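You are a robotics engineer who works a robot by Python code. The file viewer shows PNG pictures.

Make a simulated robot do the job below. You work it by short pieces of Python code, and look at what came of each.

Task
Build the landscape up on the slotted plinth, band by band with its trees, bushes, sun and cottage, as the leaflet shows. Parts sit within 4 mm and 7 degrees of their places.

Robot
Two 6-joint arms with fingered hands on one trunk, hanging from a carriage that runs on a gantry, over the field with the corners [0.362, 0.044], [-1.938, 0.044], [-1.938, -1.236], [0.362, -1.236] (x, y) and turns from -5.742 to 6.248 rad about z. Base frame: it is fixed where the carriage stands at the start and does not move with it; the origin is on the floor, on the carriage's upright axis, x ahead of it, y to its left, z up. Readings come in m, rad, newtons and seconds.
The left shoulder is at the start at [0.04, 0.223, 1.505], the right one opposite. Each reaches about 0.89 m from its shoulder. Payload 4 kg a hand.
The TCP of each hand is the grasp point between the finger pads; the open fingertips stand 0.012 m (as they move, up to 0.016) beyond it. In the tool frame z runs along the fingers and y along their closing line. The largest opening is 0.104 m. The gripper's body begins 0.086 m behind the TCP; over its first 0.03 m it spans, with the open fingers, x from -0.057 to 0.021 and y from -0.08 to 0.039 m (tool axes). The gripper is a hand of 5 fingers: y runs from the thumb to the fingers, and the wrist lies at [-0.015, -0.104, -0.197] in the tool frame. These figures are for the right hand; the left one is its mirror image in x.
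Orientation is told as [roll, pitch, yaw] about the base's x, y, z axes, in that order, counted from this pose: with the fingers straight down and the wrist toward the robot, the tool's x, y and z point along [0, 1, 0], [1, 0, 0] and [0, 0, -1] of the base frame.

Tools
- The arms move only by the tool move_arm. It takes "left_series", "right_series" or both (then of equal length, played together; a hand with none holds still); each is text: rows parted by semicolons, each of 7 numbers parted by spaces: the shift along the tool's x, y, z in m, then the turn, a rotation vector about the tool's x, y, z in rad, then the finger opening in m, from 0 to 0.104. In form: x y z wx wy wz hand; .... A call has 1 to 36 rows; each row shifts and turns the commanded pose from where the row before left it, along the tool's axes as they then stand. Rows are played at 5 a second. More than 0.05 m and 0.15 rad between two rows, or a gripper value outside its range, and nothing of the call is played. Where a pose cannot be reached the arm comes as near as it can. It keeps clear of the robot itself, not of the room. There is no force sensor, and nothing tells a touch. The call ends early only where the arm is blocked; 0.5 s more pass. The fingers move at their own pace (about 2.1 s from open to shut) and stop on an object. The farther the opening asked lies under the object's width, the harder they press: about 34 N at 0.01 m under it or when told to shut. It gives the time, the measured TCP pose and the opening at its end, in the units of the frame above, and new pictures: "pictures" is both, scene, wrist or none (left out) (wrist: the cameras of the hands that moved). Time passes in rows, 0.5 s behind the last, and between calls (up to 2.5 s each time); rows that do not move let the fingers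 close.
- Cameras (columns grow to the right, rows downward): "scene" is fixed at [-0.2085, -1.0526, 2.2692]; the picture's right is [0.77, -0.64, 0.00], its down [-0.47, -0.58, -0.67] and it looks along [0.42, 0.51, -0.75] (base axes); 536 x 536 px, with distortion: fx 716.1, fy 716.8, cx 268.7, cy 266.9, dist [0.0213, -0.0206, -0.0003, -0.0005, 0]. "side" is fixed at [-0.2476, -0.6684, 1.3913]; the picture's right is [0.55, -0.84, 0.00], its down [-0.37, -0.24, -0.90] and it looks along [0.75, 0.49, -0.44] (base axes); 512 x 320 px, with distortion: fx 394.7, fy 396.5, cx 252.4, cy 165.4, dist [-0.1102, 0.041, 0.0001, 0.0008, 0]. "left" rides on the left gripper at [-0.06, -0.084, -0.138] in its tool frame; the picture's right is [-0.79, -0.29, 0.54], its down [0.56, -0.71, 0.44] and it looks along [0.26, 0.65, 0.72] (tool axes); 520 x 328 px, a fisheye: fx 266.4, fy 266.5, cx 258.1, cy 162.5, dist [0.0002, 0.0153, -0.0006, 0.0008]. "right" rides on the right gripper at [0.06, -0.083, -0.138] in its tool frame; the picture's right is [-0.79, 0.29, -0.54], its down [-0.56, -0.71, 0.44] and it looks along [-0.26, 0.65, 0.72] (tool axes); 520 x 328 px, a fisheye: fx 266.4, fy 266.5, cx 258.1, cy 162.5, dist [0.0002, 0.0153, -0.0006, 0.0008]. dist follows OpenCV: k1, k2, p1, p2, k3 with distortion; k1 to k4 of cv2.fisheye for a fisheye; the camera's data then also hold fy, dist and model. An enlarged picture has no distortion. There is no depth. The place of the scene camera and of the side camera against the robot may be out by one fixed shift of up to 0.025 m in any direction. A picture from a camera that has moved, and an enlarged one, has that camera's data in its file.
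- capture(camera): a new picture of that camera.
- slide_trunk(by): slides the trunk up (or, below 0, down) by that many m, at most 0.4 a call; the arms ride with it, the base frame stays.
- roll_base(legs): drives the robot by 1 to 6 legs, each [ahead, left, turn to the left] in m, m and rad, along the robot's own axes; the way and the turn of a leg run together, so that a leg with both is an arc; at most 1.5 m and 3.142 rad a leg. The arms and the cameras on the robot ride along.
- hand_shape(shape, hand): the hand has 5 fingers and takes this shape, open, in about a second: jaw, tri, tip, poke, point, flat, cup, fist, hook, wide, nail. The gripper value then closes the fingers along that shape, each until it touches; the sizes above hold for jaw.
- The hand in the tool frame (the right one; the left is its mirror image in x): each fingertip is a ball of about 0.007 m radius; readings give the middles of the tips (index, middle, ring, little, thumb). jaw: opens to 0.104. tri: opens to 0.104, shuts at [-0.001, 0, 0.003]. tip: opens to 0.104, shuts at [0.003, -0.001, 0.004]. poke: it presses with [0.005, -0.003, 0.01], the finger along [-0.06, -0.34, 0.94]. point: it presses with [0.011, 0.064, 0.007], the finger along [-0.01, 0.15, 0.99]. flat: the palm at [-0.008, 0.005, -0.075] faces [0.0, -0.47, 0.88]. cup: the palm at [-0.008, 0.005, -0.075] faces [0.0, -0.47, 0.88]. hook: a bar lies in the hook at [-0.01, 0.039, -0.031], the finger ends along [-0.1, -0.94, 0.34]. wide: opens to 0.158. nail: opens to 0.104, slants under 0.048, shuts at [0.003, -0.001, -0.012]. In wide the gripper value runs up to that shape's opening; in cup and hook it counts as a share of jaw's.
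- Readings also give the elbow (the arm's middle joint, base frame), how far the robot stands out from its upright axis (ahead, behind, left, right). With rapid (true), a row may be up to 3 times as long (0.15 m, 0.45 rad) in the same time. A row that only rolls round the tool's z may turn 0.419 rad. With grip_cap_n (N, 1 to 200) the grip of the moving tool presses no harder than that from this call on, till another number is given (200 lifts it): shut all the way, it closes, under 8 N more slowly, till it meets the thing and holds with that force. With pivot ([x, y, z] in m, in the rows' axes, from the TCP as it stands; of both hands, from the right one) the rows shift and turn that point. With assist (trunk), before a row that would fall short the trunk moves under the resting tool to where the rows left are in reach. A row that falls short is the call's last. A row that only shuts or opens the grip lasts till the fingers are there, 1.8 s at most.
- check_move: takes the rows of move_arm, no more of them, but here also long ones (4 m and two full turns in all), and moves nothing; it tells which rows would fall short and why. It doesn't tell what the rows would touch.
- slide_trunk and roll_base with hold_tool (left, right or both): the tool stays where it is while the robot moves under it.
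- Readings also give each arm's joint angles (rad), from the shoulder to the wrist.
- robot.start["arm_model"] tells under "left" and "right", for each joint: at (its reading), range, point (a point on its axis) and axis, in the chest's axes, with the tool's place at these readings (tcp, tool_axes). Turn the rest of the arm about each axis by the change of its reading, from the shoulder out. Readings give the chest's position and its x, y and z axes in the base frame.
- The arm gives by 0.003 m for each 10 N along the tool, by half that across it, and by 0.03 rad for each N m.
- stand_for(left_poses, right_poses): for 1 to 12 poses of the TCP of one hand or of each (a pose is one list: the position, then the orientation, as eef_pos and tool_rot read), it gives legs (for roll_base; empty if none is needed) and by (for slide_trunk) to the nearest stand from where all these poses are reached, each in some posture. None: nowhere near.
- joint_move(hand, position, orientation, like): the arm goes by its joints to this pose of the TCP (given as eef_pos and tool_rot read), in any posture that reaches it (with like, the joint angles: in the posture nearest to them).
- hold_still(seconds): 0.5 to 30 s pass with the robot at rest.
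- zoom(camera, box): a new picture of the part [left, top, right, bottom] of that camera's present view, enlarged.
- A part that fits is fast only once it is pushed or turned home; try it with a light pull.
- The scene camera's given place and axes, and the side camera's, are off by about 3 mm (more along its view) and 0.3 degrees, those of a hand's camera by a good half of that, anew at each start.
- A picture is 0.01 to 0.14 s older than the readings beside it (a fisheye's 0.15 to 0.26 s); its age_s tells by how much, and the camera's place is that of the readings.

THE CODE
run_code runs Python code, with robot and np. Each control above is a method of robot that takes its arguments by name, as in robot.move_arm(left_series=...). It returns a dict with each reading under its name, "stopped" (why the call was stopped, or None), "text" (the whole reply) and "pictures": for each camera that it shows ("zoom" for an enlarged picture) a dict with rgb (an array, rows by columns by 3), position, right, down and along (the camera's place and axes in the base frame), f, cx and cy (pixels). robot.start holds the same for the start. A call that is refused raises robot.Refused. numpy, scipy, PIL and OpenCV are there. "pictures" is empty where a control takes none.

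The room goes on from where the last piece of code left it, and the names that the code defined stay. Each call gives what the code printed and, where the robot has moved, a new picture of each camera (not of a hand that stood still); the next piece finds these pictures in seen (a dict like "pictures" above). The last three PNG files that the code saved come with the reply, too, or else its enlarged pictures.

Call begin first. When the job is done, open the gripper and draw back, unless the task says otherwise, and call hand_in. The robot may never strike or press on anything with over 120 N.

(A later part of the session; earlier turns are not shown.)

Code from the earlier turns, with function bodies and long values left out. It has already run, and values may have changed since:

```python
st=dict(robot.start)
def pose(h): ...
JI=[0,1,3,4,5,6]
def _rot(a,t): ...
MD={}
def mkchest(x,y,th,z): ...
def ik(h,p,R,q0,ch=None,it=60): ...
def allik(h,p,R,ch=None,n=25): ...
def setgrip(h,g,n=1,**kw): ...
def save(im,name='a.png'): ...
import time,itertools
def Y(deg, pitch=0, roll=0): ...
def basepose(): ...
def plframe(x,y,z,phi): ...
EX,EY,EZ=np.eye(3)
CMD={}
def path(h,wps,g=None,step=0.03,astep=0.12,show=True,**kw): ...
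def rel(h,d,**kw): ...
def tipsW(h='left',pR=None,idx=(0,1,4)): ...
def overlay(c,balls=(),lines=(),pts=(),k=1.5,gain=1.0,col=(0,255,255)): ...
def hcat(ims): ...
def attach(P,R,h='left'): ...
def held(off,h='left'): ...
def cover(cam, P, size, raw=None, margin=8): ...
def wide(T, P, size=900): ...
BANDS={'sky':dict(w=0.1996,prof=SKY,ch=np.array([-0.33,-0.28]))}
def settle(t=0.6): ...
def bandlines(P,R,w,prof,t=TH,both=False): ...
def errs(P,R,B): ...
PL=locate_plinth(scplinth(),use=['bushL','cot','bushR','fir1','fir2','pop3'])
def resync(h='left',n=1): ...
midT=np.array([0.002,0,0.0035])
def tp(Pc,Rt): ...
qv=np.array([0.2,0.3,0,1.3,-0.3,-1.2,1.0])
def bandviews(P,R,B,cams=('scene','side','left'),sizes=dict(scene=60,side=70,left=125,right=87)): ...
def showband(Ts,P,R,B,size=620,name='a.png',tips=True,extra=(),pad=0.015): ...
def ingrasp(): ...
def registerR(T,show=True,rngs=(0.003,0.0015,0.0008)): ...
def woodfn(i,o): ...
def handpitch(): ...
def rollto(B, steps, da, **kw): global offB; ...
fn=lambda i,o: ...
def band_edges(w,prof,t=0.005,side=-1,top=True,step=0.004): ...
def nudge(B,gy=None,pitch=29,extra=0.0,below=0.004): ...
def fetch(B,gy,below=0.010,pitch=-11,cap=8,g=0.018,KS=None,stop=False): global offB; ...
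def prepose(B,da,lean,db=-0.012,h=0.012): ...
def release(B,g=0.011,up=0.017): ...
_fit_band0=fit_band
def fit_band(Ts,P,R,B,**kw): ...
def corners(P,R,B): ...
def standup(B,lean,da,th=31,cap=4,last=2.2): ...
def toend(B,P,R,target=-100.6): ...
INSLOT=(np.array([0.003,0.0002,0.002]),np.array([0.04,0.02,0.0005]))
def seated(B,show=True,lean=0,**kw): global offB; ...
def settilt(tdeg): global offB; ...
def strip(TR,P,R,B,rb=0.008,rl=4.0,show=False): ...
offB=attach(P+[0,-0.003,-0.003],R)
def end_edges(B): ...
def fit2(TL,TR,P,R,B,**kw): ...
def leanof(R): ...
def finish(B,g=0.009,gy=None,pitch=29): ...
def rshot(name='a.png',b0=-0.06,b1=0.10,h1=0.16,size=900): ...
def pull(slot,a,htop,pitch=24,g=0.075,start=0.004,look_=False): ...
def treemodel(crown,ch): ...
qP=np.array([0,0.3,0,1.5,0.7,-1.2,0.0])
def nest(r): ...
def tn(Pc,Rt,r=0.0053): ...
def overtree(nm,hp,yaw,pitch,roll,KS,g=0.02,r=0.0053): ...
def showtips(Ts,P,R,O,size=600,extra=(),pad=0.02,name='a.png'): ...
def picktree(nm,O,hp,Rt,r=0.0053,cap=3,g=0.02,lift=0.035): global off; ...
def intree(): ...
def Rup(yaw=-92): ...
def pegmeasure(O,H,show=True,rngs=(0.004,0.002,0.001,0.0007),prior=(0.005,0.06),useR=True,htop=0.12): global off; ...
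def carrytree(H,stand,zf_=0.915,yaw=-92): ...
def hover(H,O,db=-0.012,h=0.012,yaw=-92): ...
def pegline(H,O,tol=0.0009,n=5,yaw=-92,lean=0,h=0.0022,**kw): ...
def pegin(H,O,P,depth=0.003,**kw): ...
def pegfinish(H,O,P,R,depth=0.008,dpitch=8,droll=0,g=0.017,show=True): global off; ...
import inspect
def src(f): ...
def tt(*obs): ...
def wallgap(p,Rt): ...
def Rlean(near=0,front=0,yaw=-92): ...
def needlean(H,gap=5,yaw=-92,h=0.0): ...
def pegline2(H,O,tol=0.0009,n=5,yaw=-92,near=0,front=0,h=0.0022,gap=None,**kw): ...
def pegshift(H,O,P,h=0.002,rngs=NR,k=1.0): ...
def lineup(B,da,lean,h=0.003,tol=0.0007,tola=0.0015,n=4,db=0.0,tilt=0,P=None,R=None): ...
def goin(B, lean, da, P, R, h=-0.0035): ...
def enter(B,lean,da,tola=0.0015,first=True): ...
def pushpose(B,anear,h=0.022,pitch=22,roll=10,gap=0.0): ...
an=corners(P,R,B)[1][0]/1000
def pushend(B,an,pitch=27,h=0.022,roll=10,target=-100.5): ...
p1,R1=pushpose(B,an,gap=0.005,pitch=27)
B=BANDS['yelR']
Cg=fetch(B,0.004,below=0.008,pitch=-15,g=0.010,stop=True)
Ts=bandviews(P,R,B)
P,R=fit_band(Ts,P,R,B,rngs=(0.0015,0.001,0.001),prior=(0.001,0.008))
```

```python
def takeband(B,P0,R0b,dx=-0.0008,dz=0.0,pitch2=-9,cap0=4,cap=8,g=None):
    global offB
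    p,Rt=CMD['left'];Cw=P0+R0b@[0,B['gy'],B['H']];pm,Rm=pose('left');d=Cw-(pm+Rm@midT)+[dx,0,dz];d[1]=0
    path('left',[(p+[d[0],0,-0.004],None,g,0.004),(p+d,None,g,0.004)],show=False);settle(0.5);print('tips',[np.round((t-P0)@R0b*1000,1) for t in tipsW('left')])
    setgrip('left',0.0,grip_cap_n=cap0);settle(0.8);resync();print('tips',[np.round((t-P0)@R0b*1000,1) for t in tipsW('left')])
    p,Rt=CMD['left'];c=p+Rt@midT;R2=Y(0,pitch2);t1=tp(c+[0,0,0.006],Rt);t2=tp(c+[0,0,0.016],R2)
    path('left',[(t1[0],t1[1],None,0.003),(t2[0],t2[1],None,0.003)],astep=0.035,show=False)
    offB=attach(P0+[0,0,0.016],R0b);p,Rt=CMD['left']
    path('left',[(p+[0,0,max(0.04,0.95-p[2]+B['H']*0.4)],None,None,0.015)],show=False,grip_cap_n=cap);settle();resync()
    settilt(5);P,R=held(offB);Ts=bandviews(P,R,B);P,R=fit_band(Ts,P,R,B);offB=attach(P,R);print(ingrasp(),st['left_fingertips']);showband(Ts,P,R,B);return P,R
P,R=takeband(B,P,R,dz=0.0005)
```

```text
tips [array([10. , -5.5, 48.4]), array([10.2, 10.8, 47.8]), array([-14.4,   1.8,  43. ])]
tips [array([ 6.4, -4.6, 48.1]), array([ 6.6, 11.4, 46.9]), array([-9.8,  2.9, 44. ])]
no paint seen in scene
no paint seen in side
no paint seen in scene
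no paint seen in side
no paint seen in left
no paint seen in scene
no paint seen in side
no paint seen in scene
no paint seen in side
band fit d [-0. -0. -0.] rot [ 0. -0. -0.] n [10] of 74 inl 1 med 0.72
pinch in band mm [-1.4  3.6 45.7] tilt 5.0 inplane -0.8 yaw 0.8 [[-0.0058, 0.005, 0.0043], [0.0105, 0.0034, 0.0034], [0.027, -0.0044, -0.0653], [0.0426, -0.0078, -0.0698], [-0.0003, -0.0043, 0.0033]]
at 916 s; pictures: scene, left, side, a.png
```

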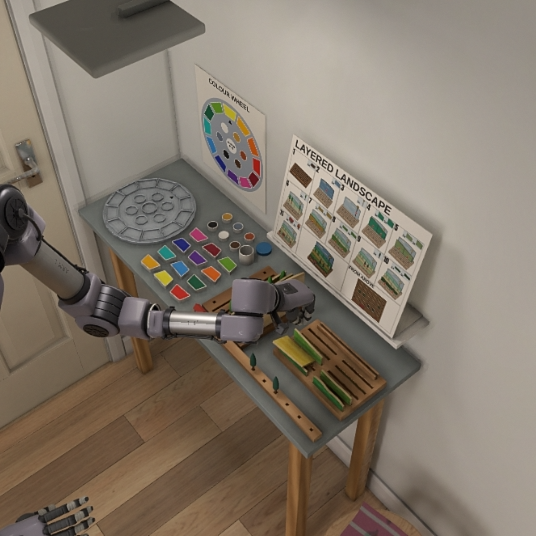

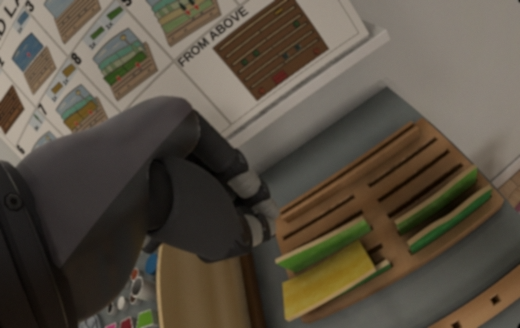

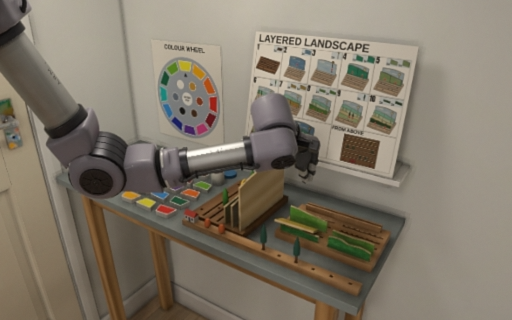

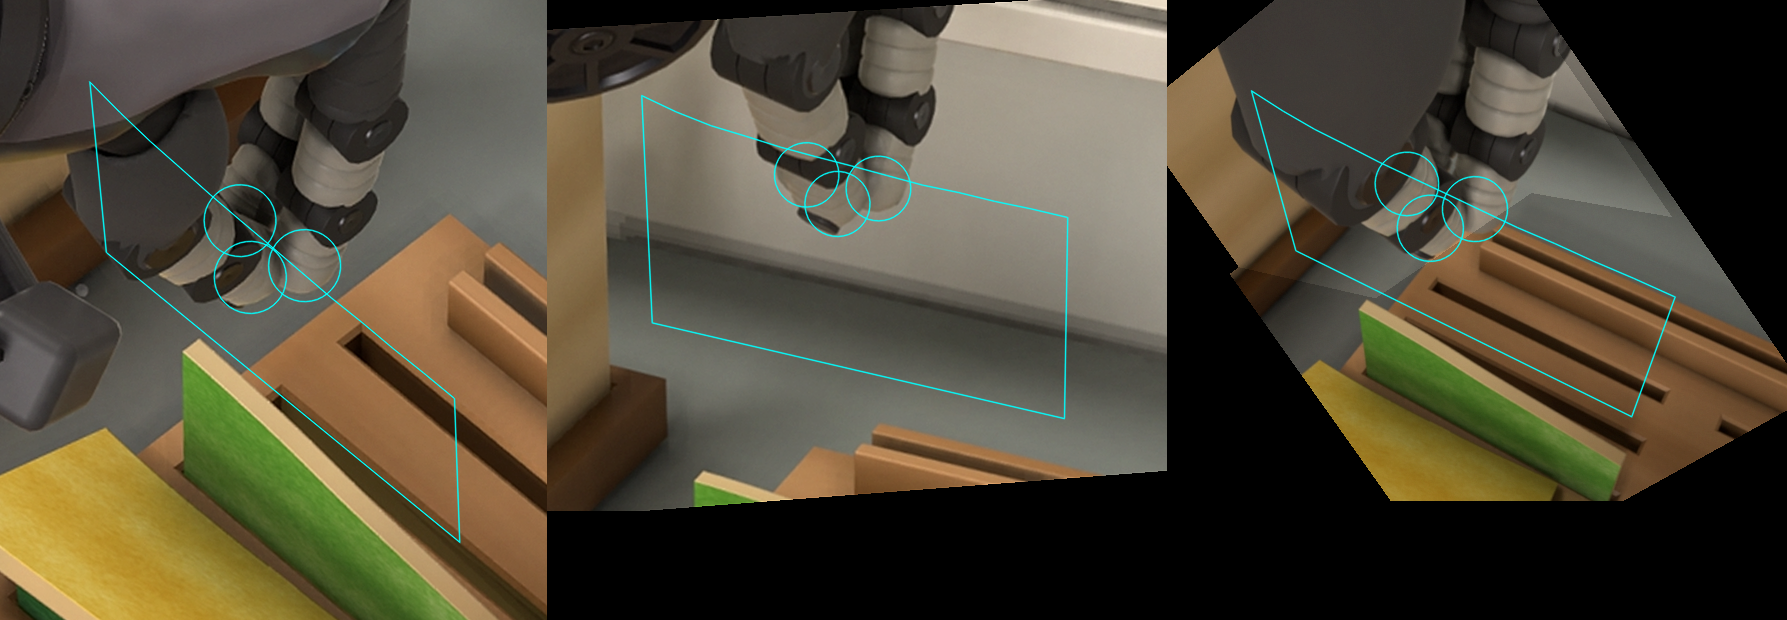

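```python
V=np.array([[x,y,z] for x in(0.425,0.51) for y in(-0.41,-0.28) for z in(0.82,0.87)])
Ts=[cover(c,V,s) for c,s in(('scene',60),('side',70),('left',100))]
Ws=[wide(T,V,800) for T in Ts];save(hcat([overlay(W,k=1,gain=1.2) for W in Ws]));print([W['rgb'].shape for W in Ws])
TR=cover('right',V,87);WR_=wide(TR,V,900);save(overlay(WR_,k=1,gain=1.4),'b.png')
```

```text
[(800, 796, 3), (616, 800, 3), (718, 800, 3)]
at 916 s; pictures: b.png
```

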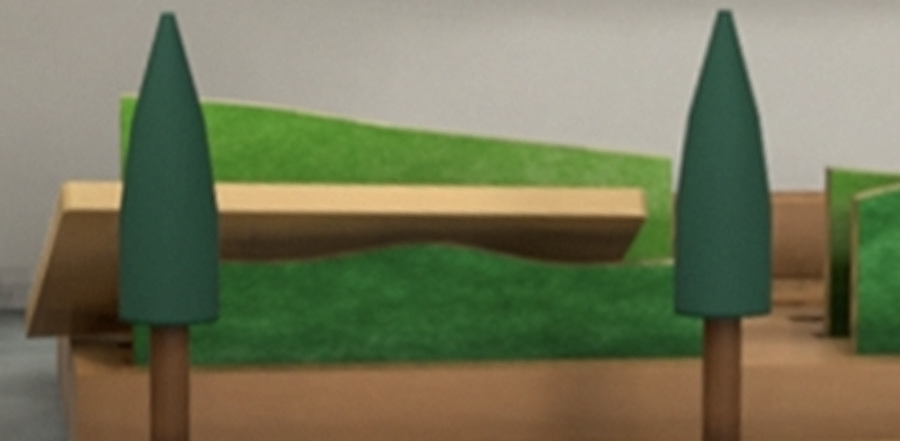

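View a.png

```text
The path a.png is not an absolute path, it should start with `/`. Maybe you meant /a.png?
```

```python
import os;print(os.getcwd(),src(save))
save(hcat([overlay(W,k=0.9,gain=1.2) for W in Ws]),'c.png')
```

```text
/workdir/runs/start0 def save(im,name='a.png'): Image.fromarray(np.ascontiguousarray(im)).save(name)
at 916 s; pictures: none, as the robot has not moved
```

View /workdir/runs/start0/a.png

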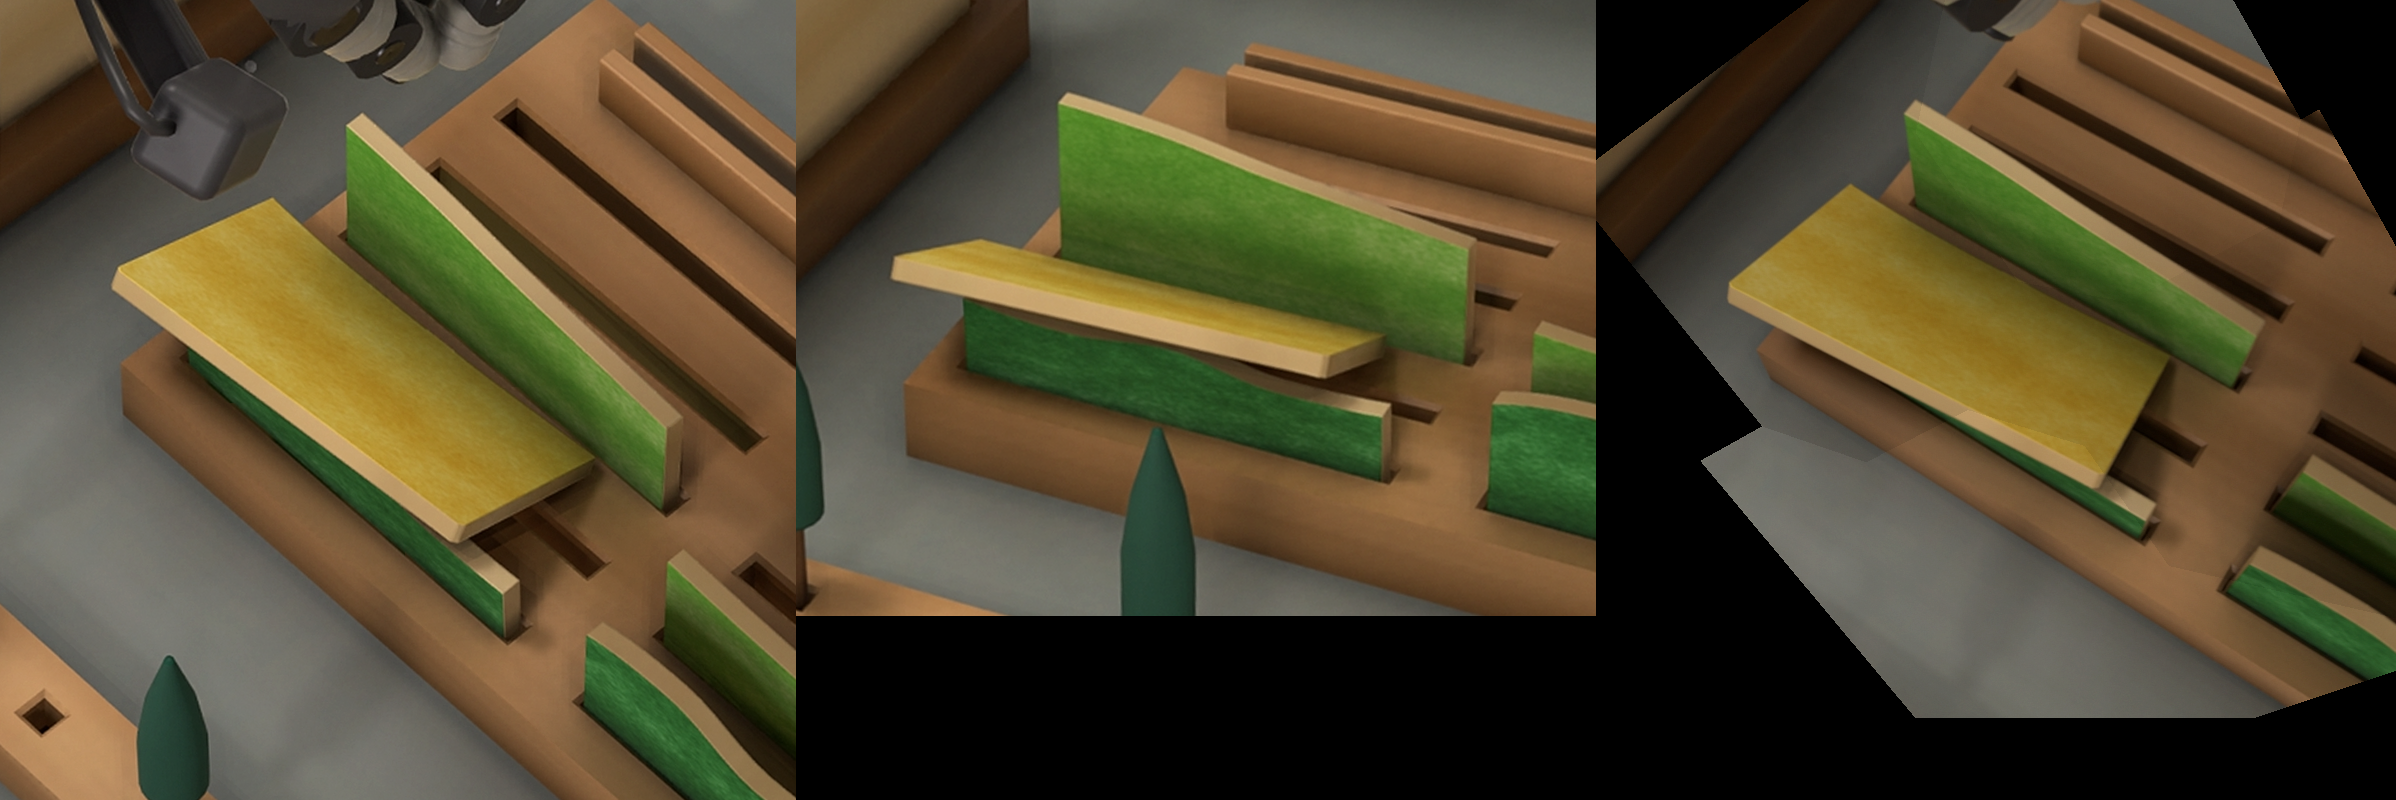

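```python
def tw(*obs):
    A=np.zeros((3,3));b=np.zeros(3)
    for W,(u,v) in obs:
        d=W['along']+W['right']*(u-W['cx'])/W['f']+W['down']*(v-W['cy'])/W['f'];d/=np.linalg.norm(d);M=np.eye(3)-np.outer(d,d);A+=M;b+=M@W['position']
    return np.linalg.solve(A,b)
c1=tw((Ws[0],(119,269)),(Ws[1],(99,257)),(Ws[2],(134,284)));c2=tw((Ws[0],(456,526)),(Ws[1],(528,357)),(Ws[2],(500,474)))
c3=tw((Ws[0],(273,198)),(Ws[1],(183,240)),(Ws[2],(253,185)));c4=tw((Ws[0],(594,461)),(Ws[1],(586,337)),(Ws[2],(574,360)))
print(np.round([c1,c2,c3,c4],4))
yb=(c1-c2)/np.linalg.norm(c1-c2);zb=(c3-c1+c4-c2);zb-=yb*(zb@yb);zb/=np.linalg.norm(zb);R=np.c_[np.cross(yb,zb),yb,zb];P=(c1+c2)/2+R[:,0]*0.0025
P,R=fit_band(Ts,P,R,B,rngs=(0.002,0.0015,0.001));showband(Ts,P,R,B,tips=False);print(P,np.round(R,3));LY=(P.copy(),R.copy())
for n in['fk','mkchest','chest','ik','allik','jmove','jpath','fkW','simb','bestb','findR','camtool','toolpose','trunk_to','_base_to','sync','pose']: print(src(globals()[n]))
print(qv,qP,JI)
```

```text
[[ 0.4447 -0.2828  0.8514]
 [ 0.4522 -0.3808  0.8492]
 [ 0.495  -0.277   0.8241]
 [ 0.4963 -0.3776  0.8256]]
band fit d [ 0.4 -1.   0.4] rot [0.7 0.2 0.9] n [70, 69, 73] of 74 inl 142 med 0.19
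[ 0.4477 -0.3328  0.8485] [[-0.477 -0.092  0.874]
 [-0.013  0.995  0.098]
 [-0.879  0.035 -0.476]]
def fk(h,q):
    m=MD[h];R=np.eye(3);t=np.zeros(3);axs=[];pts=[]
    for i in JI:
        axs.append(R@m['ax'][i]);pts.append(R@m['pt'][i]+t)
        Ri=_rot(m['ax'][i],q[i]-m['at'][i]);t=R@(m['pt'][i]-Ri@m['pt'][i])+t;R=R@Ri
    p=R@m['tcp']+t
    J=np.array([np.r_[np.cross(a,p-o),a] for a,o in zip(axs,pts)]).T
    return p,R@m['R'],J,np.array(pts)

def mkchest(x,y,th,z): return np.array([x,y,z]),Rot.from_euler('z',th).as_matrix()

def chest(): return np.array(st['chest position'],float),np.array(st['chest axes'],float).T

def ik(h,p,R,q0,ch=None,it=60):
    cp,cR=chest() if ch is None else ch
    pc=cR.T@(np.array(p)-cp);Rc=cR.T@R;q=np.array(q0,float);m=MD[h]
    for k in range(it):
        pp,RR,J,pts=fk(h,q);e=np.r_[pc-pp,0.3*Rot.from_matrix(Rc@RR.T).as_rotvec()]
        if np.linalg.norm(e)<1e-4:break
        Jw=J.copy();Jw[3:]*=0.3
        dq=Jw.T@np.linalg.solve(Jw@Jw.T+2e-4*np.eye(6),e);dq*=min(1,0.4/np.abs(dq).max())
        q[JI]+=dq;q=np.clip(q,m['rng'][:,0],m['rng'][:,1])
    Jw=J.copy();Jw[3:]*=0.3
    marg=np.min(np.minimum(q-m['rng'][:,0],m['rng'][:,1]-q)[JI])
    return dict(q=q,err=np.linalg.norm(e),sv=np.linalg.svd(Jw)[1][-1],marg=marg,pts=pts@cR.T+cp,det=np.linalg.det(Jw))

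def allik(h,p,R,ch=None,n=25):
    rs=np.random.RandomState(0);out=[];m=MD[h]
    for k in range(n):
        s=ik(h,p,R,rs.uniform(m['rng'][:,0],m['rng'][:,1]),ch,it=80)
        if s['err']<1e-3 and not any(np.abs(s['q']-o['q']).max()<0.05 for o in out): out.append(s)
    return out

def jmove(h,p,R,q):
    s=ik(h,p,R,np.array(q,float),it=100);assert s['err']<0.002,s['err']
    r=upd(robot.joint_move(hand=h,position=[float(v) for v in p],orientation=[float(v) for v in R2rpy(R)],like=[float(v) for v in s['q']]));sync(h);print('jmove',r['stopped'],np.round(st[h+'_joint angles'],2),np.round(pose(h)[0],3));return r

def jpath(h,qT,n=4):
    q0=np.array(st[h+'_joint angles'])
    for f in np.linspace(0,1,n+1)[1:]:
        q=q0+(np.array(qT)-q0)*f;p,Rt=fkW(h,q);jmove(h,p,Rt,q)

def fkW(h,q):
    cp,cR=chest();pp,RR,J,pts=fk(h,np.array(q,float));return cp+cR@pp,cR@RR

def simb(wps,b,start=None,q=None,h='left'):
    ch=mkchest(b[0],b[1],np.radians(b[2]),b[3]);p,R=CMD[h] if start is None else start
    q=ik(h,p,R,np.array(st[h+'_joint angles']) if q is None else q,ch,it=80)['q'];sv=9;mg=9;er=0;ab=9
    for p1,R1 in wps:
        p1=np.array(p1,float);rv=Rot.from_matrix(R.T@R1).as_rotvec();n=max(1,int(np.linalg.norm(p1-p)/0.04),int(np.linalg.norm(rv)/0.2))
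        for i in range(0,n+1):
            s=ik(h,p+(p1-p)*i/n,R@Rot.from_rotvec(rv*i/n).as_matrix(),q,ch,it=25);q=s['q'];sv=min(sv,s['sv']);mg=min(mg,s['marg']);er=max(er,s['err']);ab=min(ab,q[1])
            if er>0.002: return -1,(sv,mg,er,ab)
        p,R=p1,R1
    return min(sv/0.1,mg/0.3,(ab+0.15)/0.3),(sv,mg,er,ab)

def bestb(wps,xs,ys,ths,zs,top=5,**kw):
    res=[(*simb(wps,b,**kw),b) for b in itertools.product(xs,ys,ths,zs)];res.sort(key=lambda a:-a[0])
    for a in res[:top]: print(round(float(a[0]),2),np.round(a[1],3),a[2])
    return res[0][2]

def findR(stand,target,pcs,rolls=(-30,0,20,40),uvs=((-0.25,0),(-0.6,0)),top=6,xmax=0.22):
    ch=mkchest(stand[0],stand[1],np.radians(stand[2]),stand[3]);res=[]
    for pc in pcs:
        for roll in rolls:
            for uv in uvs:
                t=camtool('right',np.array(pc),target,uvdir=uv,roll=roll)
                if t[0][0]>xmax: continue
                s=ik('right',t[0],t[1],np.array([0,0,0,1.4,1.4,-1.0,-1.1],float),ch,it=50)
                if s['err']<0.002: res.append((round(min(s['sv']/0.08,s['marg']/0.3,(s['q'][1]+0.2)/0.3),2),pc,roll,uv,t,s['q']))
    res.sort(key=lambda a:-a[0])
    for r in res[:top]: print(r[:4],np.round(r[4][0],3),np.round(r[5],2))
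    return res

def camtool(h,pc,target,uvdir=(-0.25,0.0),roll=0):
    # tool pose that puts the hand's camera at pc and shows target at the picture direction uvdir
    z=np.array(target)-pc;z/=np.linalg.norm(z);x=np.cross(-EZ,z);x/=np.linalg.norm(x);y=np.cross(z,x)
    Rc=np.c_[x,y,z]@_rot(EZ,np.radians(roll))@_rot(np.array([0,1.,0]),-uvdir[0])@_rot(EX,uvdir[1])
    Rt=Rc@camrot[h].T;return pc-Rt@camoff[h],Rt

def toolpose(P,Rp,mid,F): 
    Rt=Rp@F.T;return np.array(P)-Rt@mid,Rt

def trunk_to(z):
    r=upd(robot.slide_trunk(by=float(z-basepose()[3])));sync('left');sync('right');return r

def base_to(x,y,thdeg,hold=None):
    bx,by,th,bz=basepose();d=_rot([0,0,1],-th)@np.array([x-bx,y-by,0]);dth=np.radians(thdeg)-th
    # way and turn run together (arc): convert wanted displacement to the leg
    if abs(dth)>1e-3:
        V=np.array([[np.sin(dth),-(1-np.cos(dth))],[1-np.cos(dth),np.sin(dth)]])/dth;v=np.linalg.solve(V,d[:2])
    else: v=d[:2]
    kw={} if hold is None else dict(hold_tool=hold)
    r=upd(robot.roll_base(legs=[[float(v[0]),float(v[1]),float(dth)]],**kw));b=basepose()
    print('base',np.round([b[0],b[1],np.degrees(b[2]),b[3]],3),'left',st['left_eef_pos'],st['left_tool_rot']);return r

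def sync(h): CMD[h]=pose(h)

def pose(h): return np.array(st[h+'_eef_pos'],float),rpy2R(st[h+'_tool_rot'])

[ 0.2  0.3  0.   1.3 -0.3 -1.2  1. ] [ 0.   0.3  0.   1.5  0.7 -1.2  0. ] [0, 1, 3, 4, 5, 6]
at 916 s; pictures: a.png
```

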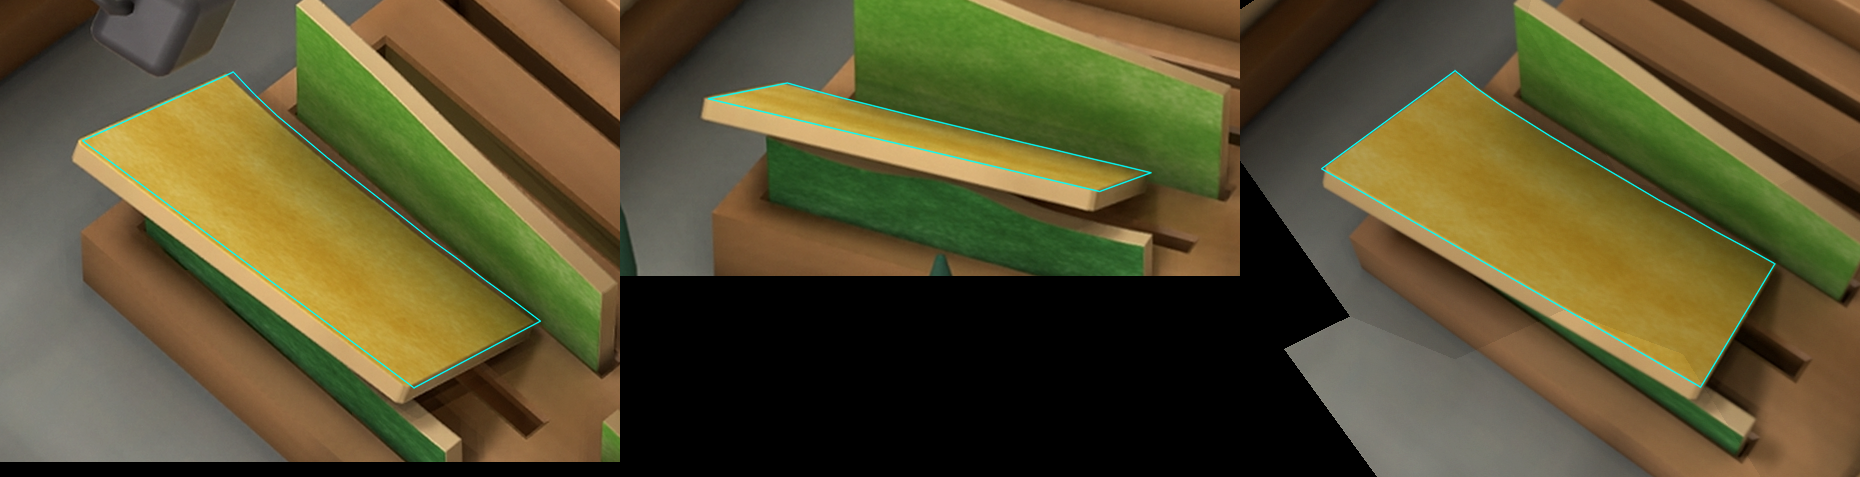

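```python
import time
print(basepose(),st['left_joint angles'],st['right_joint angles']);QR_cam=np.array(st['right_joint angles']);CAMR=(pose('right'),basepose())
print(MD['left']['rng'].round(2).tolist(),MD['right']['rng'].round(2).tolist())
midR=midT*[-1,1,1];FL=Y(0,-5);FR=_rot(np.array([0,1.,0]),np.pi).T@Y(0,-5)
def hposes(C,Rb): 
    RL=Rb@FL;RR=Rb@FR;return (C+Rb@[0,0.004,0.016]-RL@midT,RL),(C+Rb@[0,0,-0.016]-RR@midR,RR)
pk=(np.array([0.462,-0.333,0.857])-Y(5,-32)@midR,Y(5,-32))
for b in[(-0.1,-0.33,0),(-0.15,-0.33,0),(-0.2,-0.33,0),(-0.15,-0.4,20),(-0.15,-0.25,-20)]:
    ch=mkchest(b[0],b[1],np.radians(b[2]),1.41)
    print(b,[(np.round(s['q'],2).tolist(),round(s['sv'],3),round(s['marg'],2)) for s in allik('right',*pk,ch,n=12)])
```

```text
(np.float64(-0.2204), np.float64(-0.1856), np.float64(-0.9054730079626772), np.float64(1.4122)) [0.265, 0.195, 0.0, 1.447, -0.443, -1.211, 0.955] [-0.766, 0.042, 0.0, 1.649, 2.332, -0.897, -1.845]
[[-1.15, 2.97], [-0.4, 2.57], [0.0, 0.0], [0.03, 2.51], [-2.86, 2.86], [-2.01, 2.01], [-3.0, 3.0]] [[-1.15, 2.97], [-0.4, 2.57], [0.0, 0.0], [0.03, 2.51], [-2.86, 2.86], [-2.01, 2.01], [-3.0, 3.0]]
(-0.1, -0.33, 0) [([0.06, -0.28, 0.0, 1.07, -2.63, -0.08, 2.34], np.float64(0.021), np.float64(0.12))]
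(-0.15, -0.33, 0) [([0.24, -0.25, 0.0, 0.85, -2.61, -0.13, 2.37], np.float64(0.027), np.float64(0.15))]
(-0.2, -0.33, 0) [([0.47, -0.22, 0.0, 0.54, -2.74, -0.21, 2.57], np.float64(0.035), np.float64(0.13))]
(-0.15, -0.4, 20) [([0.15, -0.18, 0.0, 0.96, -1.95, -0.36, 1.9], np.float64(0.047), np.float64(0.22))]
(-0.15, -0.25, -20) []
at 916 s; pictures: none, as the robot has not moved
```

```python
print(st['trunk travel left (down, up)'],st['stands out'])
t0=time.time();res=[]
def sc_(s): return min(s['sv']/0.1,s['marg']/0.3,(s['q'][1]+0.15)/0.3) if s['err']<0.002 else -1
for b in itertools.product([-0.25,-0.18,-0.1],[-0.55,-0.45,-0.35,-0.25,-0.15],[-20,0,20,40,55],[1.3,1.41]):
    ch=mkchest(b[0],b[1],np.radians(b[2]),b[3]);best_=(-1,None)
    for q0 in([0.1,0.2,0,1.3,-1,-0.8,0.8],[0.1,0.2,0,1.3,1,-0.8,-0.8]):
        s=ik('right',*pk,np.array(q0,float),ch,it=40)
        if sc_(s)>best_[0]: best_=(sc_(s),s['q'])
    if best_[0]>0: res.append((round(best_[0],2),b,np.round(best_[1],2).tolist()))
res.sort(key=lambda a:-a[0]);[print(r) for r in res[:10]];print(time.time()-t0)
```

```text
[-0.665, 0.135] [0.588, 0.246, 0.495, 0.29]
(np.float64(0.99), (-0.18, -0.35, 55, 1.3), [-0.44, 0.47, 0.0, 1.81, -0.85, -0.95, 1.59])
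(np.float64(0.97), (-0.18, -0.45, 55, 1.3), [-0.15, 0.2, 0.0, 1.67, -0.95, -0.92, 1.35])
(np.float64(0.95), (-0.25, -0.35, 55, 1.3), [-0.32, 0.58, 0.0, 1.64, -0.74, -0.87, 1.61])
(np.float64(0.94), (-0.25, -0.45, 55, 1.3), [-0.03, 0.33, 0.0, 1.5, -0.84, -0.87, 1.38])
(np.float64(0.94), (-0.1, -0.35, 55, 1.3), [-0.55, 0.27, 0.0, 1.94, -1.03, -0.94, 1.55])
(np.float64(0.89), (-0.25, -0.55, 55, 1.3), [0.22, 0.15, 0.0, 1.26, -1.02, -0.84, 1.37])
(np.float64(0.87), (-0.1, -0.25, 55, 1.3), [-0.89, 0.62, 0.0, 1.98, -1.0, -1.03, 1.99])
(np.float64(0.85), (-0.1, -0.15, 55, 1.41), [-0.9, 0.6, 0.0, 1.48, -1.38, -0.84, 2.58])
(np.float64(0.84), (-0.1, -0.25, 55, 1.41), [-0.69, 0.42, 0.0, 1.55, -1.32, -0.8, 2.22])
(np.float64(0.83), (-0.1, -0.35, 55, 1.41), [-0.47, 0.22, 0.0, 1.52, -1.33, -0.79, 1.95])
3.245867967605591
at 916 s; pictures: none, as the robot has not moved
```

```python
t0=time.time();resH=[]
def Rbh(az,el,ro):
    u=np.array([np.cos(np.radians(az))*np.cos(np.radians(el)),np.sin(np.radians(az))*np.cos(np.radians(el)),np.sin(np.radians(el))])
    n=EZ-u*u[2];n/=np.linalg.norm(n);n=_rot(u,np.radians(ro))@n;x=-n;return np.c_[x,np.cross(u,x),u]
for b in[(-0.05,-0.35,0,1.41),(-0.05,-0.35,0,1.3)]:
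  ch=mkchest(b[0],b[1],np.radians(b[2]),b[3])
  for az,el,ro in itertools.product([60,90,120],[-30,0,30,60],range(-180,180,45)):
    C=np.array([0.40,-0.35,1.05]);hl,hr=hposes(C,Rbh(az,el,ro));out=[]
    for h,t,sg in(('left',hl,1),('right',hr,-1)):
        bb=(-1,None)
        for q0 in([0.1,0.5,0,1.4,1,-0.9,0],[0.1,0.5,0,1.4,-1,-0.9,0],[0.1,0.5,0,1.4,0,0.9,0]):
            s=ik(h,*t,np.array(q0,float),ch,it=35)
            if sc_(s)>bb[0]: bb=(sc_(s),s['q'])
            if bb[0]>0.7: break
        out.append(bb)
        if bb[0]<0.3: break
    if len(out)==2 and out[1][0]>0.3: resH.append((round(min(out[0][0],out[1][0]),2),b,(az,el,ro),np.round(out[0][1],2).tolist(),np.round(out[1][1],2).tolist()))
resH.sort(key=lambda a:-a[0]);[print(r) for r in resH[:25]];print(time.time()-t0,len(resH))
```

```text
(np.float64(0.76), (-0.05, -0.35, 0, 1.3), (90, -30, 0), [0.19, 0.08, 0.0, 1.55, -1.7, 1.61, -1.4], [0.24, 0.1, 0.0, 1.86, 1.85, -1.44, -1.06])
(np.float64(0.76), (-0.05, -0.35, 0, 1.3), (90, 30, -180), [0.25, 0.1, 0.0, 1.84, 1.85, -1.44, -1.07], [0.2, 0.08, 0.0, 1.54, -1.7, 1.61, -1.41])
(np.float64(0.71), (-0.05, -0.35, 0, 1.41), (90, -30, 0), [0.16, 0.06, 0.0, 1.24, -1.72, 1.55, -1.75], [0.21, 0.08, 0.0, 1.54, 1.85, -1.53, -1.39])
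(np.float64(0.71), (-0.05, -0.35, 0, 1.41), (90, 30, -180), [0.23, 0.08, 0.0, 1.52, 1.85, -1.54, -1.39], [0.17, 0.06, 0.0, 1.22, -1.72, 1.55, -1.75])
(np.float64(0.63), (-0.05, -0.35, 0, 1.41), (60, 0, -90), [0.17, 0.04, 0.0, 1.56, 1.58, -1.36, 0.16], [0.21, 0.04, 0.0, 1.2, -1.57, 1.79, -0.16])
(np.float64(0.63), (-0.05, -0.35, 0, 1.41), (120, 0, 45), [0.12, 0.06, 0.0, 1.62, -1.99, 1.68, -0.51], [0.41, 0.04, 0.0, 0.94, 2.1, -1.66, -0.84])
(np.float64(0.63), (-0.05, -0.35, 0, 1.41), (120, 0, 90), [0.21, 0.04, 0.0, 1.21, -1.57, 1.79, -0.15], [0.17, 0.04, 0.0, 1.57, 1.57, -1.36, 0.17])
(np.float64(0.63), (-0.05, -0.35, 0, 1.3), (60, 0, -135), [0.3, 0.05, 0.0, 1.45, 2.1, -1.45, -0.5], [0.25, 0.07, 0.0, 1.82, -1.93, 1.82, -0.2])
(np.float64(0.63), (-0.05, -0.35, 0, 1.3), (60, 0, -90), [0.18, 0.04, 0.0, 1.88, 1.51, -1.38, 0.51], [0.22, 0.09, 0.0, 1.93, 1.77, -1.71, -2.56])
(np.float64(0.63), (-0.05, -0.35, 0, 1.3), (60, 30, -135), [0.35, 0.05, 0.0, 1.76, 1.66, -1.57, -0.37], [0.09, 0.04, 0.0, 1.6, -1.57, 1.54, -0.79])
(np.float64(0.63), (-0.05, -0.35, 0, 1.3), (120, -30, 45), [0.08, 0.04, 0.0, 1.62, -1.57, 1.54, -0.78], [0.35, 0.05, 0.0, 1.78, 1.67, -1.57, -0.36])
(np.float64(0.63), (-0.05, -0.35, 0, 1.3), (120, 0, 90), [0.22, 0.09, 0.0, 1.94, 1.77, -1.71, -2.55], [0.19, 0.04, 0.0, 1.89, 1.5, -1.38, 0.52])
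(np.float64(0.62), (-0.05, -0.35, 0, 1.3), (60, -30, -45), [0.24, 0.04, 0.0, 1.73, 1.58, -1.61, 1.32], [0.16, 0.06, 0.0, 2.09, 1.64, -1.49, -1.55])
(np.float64(0.62), (-0.05, -0.35, 0, 1.3), (120, 0, 45), [0.25, 0.06, 0.0, 1.83, -1.93, 1.82, -0.19], [0.29, 0.06, 0.0, 1.47, 2.11, -1.45, -0.48])
(np.float64(0.62), (-0.05, -0.35, 0, 1.3), (120, 30, 135), [0.17, 0.06, 0.0, 2.08, 1.64, -1.49, -1.55], [0.26, 0.04, 0.0, 1.73, 1.58, -1.61, 1.32])
(np.float64(0.6), (-0.05, -0.35, 0, 1.41), (60, 30, -135), [0.33, 0.03, 0.0, 1.46, 1.65, -1.6, -0.7], [0.07, 0.03, 0.0, 1.26, -1.57, 1.54, -1.14])
(np.float64(0.6), (-0.05, -0.35, 0, 1.41), (120, -30, 45), [0.06, 0.03, 0.0, 1.28, -1.57, 1.54, -1.13], [0.31, 0.04, 0.0, 1.48, 1.65, -1.59, -0.68])
(np.float64(0.59), (-0.05, -0.35, 0, 1.41), (60, -30, -45), [0.31, 0.03, 0.0, 0.89, -1.6, 1.6, -2.6], [0.09, 0.05, 0.0, 1.82, 1.64, -1.52, -1.89])
(np.float64(0.59), (-0.05, -0.35, 0, 1.41), (60, 0, -135), [0.43, 0.04, 0.0, 0.9, 2.09, -1.67, -0.86], [0.12, 0.07, 0.0, 1.6, -1.99, 1.68, -0.52])
(np.float64(0.59), (-0.05, -0.35, 0, 1.41), (90, 0, 0), [0.2, 0.07, 0.0, 1.62, -2.22, 1.73, -1.38], [0.38, 0.04, 0.0, 0.87, 2.31, -1.81, -1.8])
(np.float64(0.59), (-0.05, -0.35, 0, 1.41), (120, 30, 135), [0.1, 0.05, 0.0, 1.82, 1.64, -1.52, -1.88], [0.32, 0.03, 0.0, 0.89, -1.6, 1.6, -2.6])
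(np.float64(0.55), (-0.05, -0.35, 0, 1.41), (90, 0, -180), [0.4, 0.04, 0.0, 0.84, 2.31, -1.82, -1.81], [0.21, 0.07, 0.0, 1.6, -2.22, 1.73, -1.39])
(np.float64(0.53), (-0.05, -0.35, 0, 1.41), (90, 60, -180), [0.29, 0.01, 0.0, 1.45, -1.87, 1.62, 1.73], [0.25, 0.01, 0.0, 1.11, 1.89, -1.64, 1.37])
(np.float64(0.53), (-0.05, -0.35, 0, 1.3), (90, 60, -180), [0.42, 0.01, 0.0, 1.64, -1.84, 1.71, 2.04], [0.14, 0.01, 0.0, 1.62, 1.89, -1.51, 1.75])
(np.float64(0.51), (-0.05, -0.35, 0, 1.41), (60, 60, -135), [0.34, 0.01, 0.0, 1.43, -1.98, 1.63, 2.15], [0.23, 0.0, 0.0, 1.09, 1.97, -1.69, 1.74])
10.108232498168945 30
at 916 s; pictures: none, as the robot has not moved
```

```python
P,R=LY;nrm=-R[:,0];setgrip('left',0.03,grip_cap_n=3);resync()
Rt=Y(5,-15);tip=np.mean(st['left_fingertips'][:2],0);print(st['left_fingertips'])
Cc=P+R@[0,0,0.024]+nrm*(0.0025+0.0068);p=Cc-Rt@tip;print(Cc)
path('left',[(p+[0,0,0.04],Rt,None,0.02),(p+nrm*0.005+[0,0,0.006],Rt,None,0.008),(p+nrm*0.004,Rt,None,0.004)],show=False);settle(0.5)
Ts=bandviews(P,R,B);P1,R1=fit_band(Ts,P,R,B,rngs=(0.002,0.0015,0.001),prior=(0.002,0.02));showband(Ts,P1,R1,B);print([np.round((t-P1)@R1*1000,1) for t in tipsW('left')])
```

```text
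[[-0.0072, 0.0217, 0.0045], [0.0098, 0.0213, 0.0046], [0.0258, -0.0074, -0.0544], [0.0422, -0.0101, -0.0619], [0.0005, -0.0236, 0.0033]]
[ 0.4731 -0.3304  0.8453]
band fit d [-1.4  0.6  0.6] rot [-0.4 -0.1 -0.2] n [38, 50, 42] of 74 inl 100 med 0.16
[array([-13.8,  -9.4,  25.4]), array([-13. ,   7.6,  25.4]), array([16.6, -1.9, -8.3])]
at 920 s; pictures: scene, left, side, a.png
```

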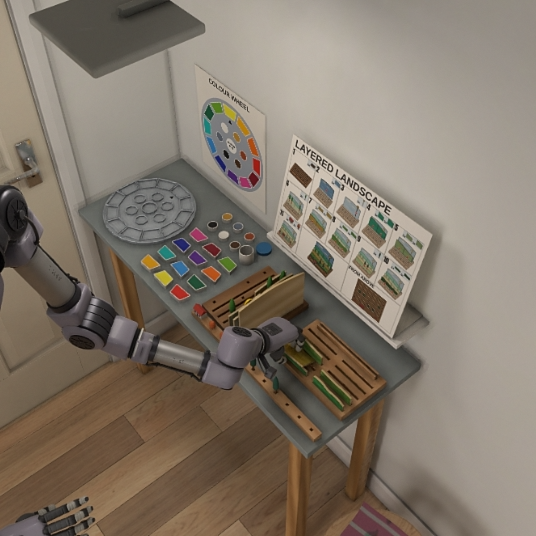

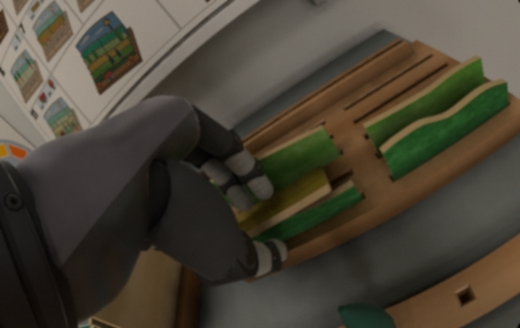

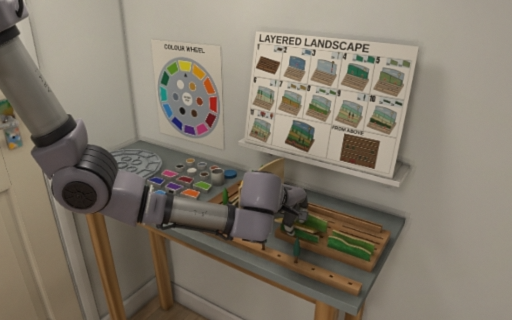

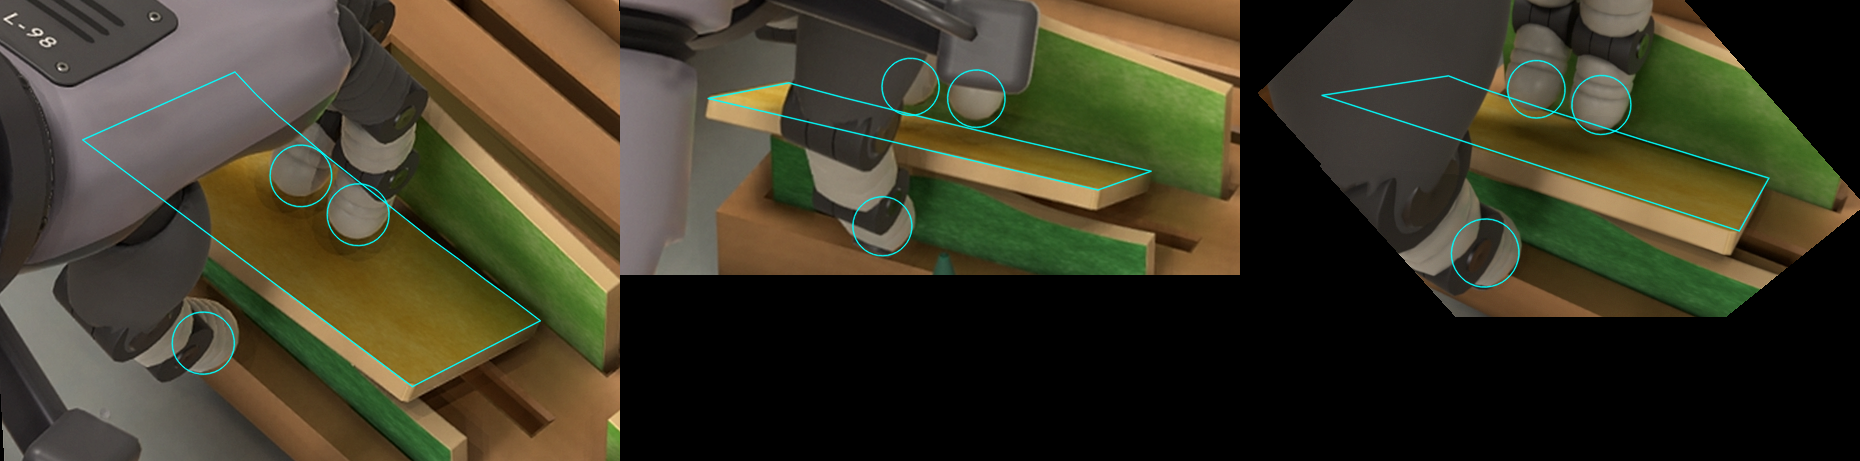

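```python
p=CMD['left'][0]-nrm*0.0056
path('left',[(p,None,None,0.002)],show=False);settle(0.5);print([np.round((t-P1)@R1*1000,1) for t in tipsW('left')],st['left_fingertips'][:2])
path('left',[(p+[-0.0072,0,0.0026],None,None,0.0015)],show=False);settle(0.5);print(st['left_fingertips'][:2])
p=CMD['left'][0];path('left',[(p+[0.002,0,0.005],None,None,0.002),(p+[-0.004,0,0.012],None,None,0.004),(p+[-0.012,0,0.02],None,None,0.006),(p+[-0.012,0,0.07],None,None,0.015)],show=False);settle()
def slant(P,R,ds):
    # the same band slid by ds toward the robot over the dark green half
    F=np.array([0.4567,P[1],0.842]);T=P+R[:,2]*0.0545;s0=np.arcsin(-R[2,2]);L=(T-F)@R[:,2];s1=np.arcsin(np.sin(s0)*L/(L-ds));Q=_rot(R[:,1],s1-s0);return F+Q@(P-R[:,2]*ds-F),Q@R
P2,R2=slant(P1,R1,0.006);Ts=bandviews(P2,R2,B);P2,R2=fit_band(Ts,P2,R2,B,rngs=(0.005,0.003,0.0015,0.001));showband(Ts,P2,R2,B);print(P2,np.round(R2,3))
```

```text
[array([-10.8, -10. ,  25.4]), array([-10.1,   7. ,  25.4]), array([19.5, -2.6, -8.3])] [[-0.0072, 0.0217, 0.0045], [0.0098, 0.0213, 0.0046]]
[[-0.0072, 0.0217, 0.0045], [0.0098, 0.0213, 0.0046]]
band fit d [ 3.7  0.2 -3.7] rot [ 0.7 -5.   0.1] n [68, 66, 55] of 74 inl 173 med 0.2
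[ 0.4457 -0.3326  0.8497] [[-0.48  -0.092  0.872]
 [-0.015  0.995  0.097]
 [-0.877  0.034 -0.479]]
at 927 s; pictures: scene, left, side, a.png
```

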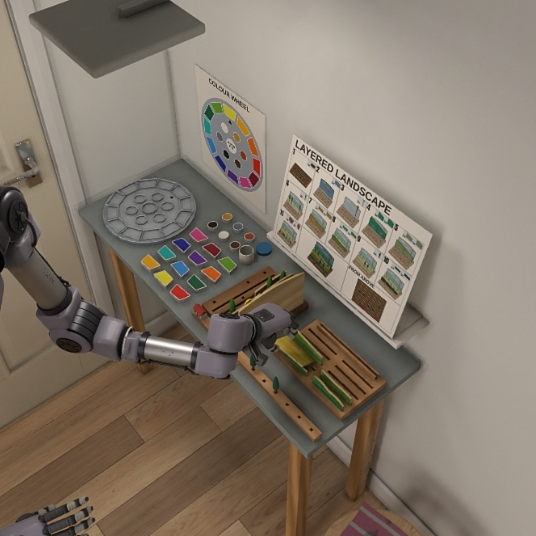

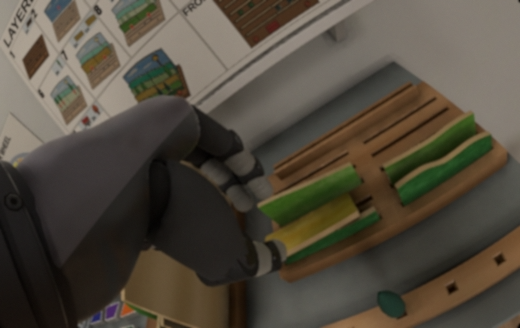

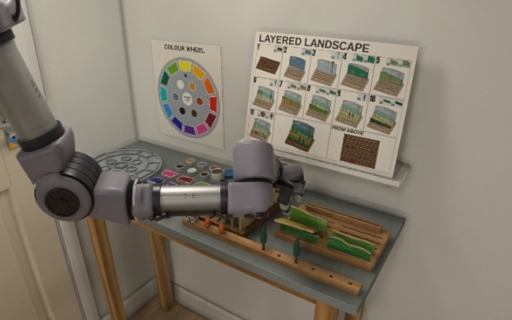

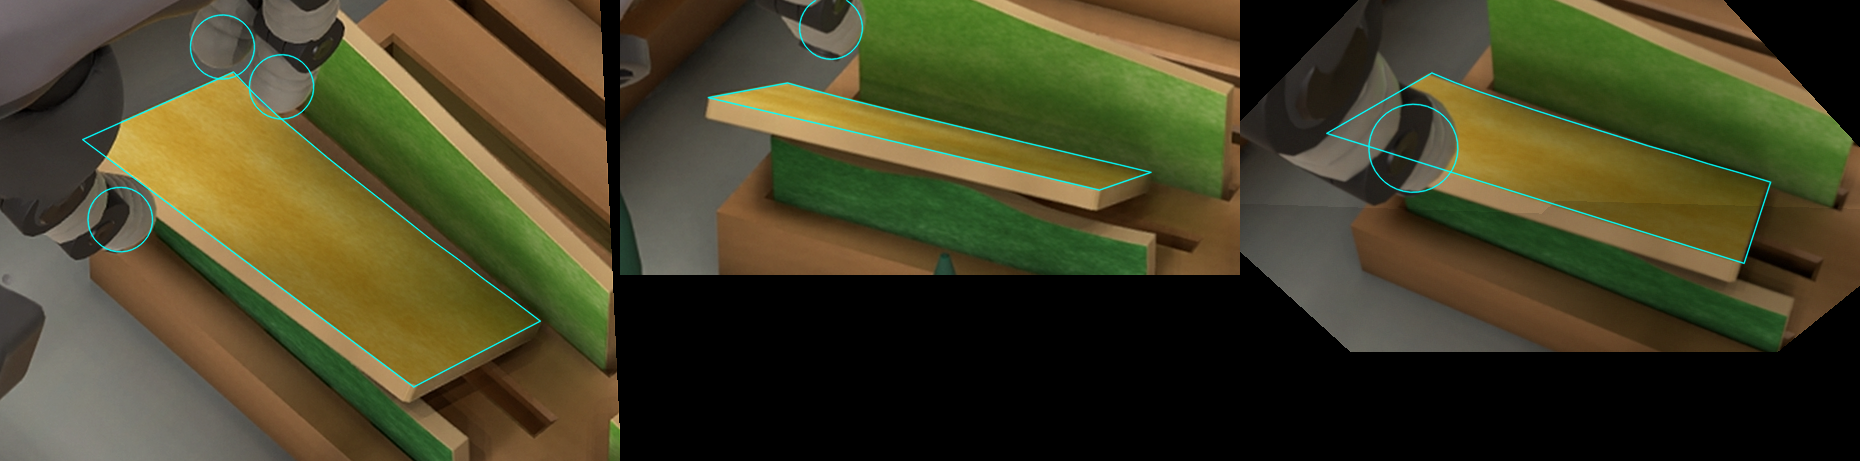

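```python
P1,R1=P2,R2;nrm=-R1[:,0];resync();Rt=Y(5,-15);tip=np.mean(st['left_fingertips'][:2],0)
Cc=P1+R1@[0,0,0.025]+nrm*(0.0025+0.0068);p=Cc-Rt@tip
path('left',[(p+[0,0,0.03],Rt,None,0.015),(p+nrm*0.005+[0,0,0.006],Rt,None,0.008),(p+nrm*0.001,Rt,None,0.003)],show=False);settle(0.5)
for i in range(4):
    d=np.mean([(t-P1)@R1 for t in tipsW('left')[:2]],0);print(np.round(d*1000,1),np.round((pose('left')[0]-CMD['left'][0])@R1*1000,1),st['left_fingertips'][:2])
    if d[0]>-0.0082 or i==3: break
    rel('left',-nrm*0.0012,show=False);settle(0.5)
Ts=bandviews(P1,R1,B);showband(Ts,P1,R1,B,size=700)
```

```text
[-11.2  -0.5  26.1] [-1.  -0.5  1.1] [[-0.0072, 0.0217, 0.0045], [0.0098, 0.0213, 0.0046]]
[-9.1 -1.2 26.1] [-0.  -1.2  1.1] [[-0.0072, 0.0217, 0.0045], [0.0098, 0.0213, 0.0046]]
[-8.1 -0.7 25.5] [-0.2 -0.7  0.5] [[-0.0072, 0.0217, 0.0045], [0.0098, 0.0213, 0.0046]]
at 932 s; pictures: scene, left, side
```

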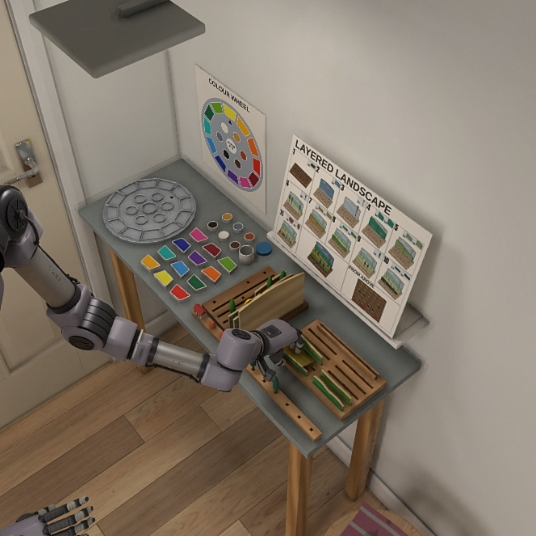

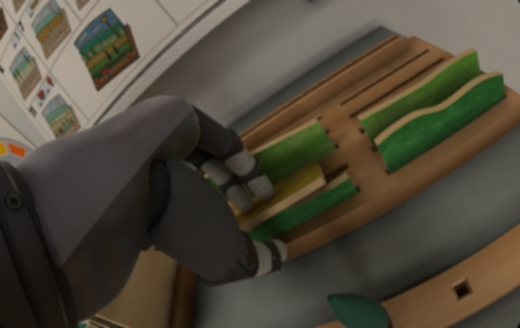

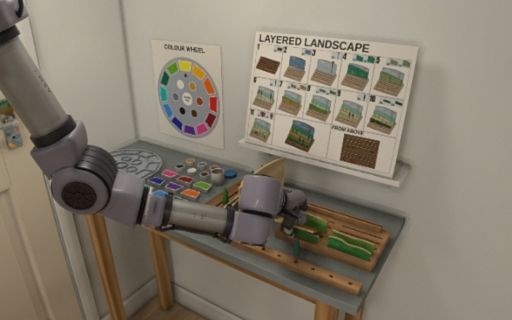

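```python
V=np.array([t+d for t in tipsW('left') for d in np.r_[np.eye(3),-np.eye(3)]*0.014])
ims=[]
for c,s in(('left',60),('right',87),('side',54)):
    T=cover(c,V,s);W=wide(T,V,620);ims.append(overlay(W,lines=bandlines(P1,R1,B['w'],B['prof']),k=1,gain=1.5))
save(hcat(ims))
```

```text
at 932 s; pictures: a.png
```

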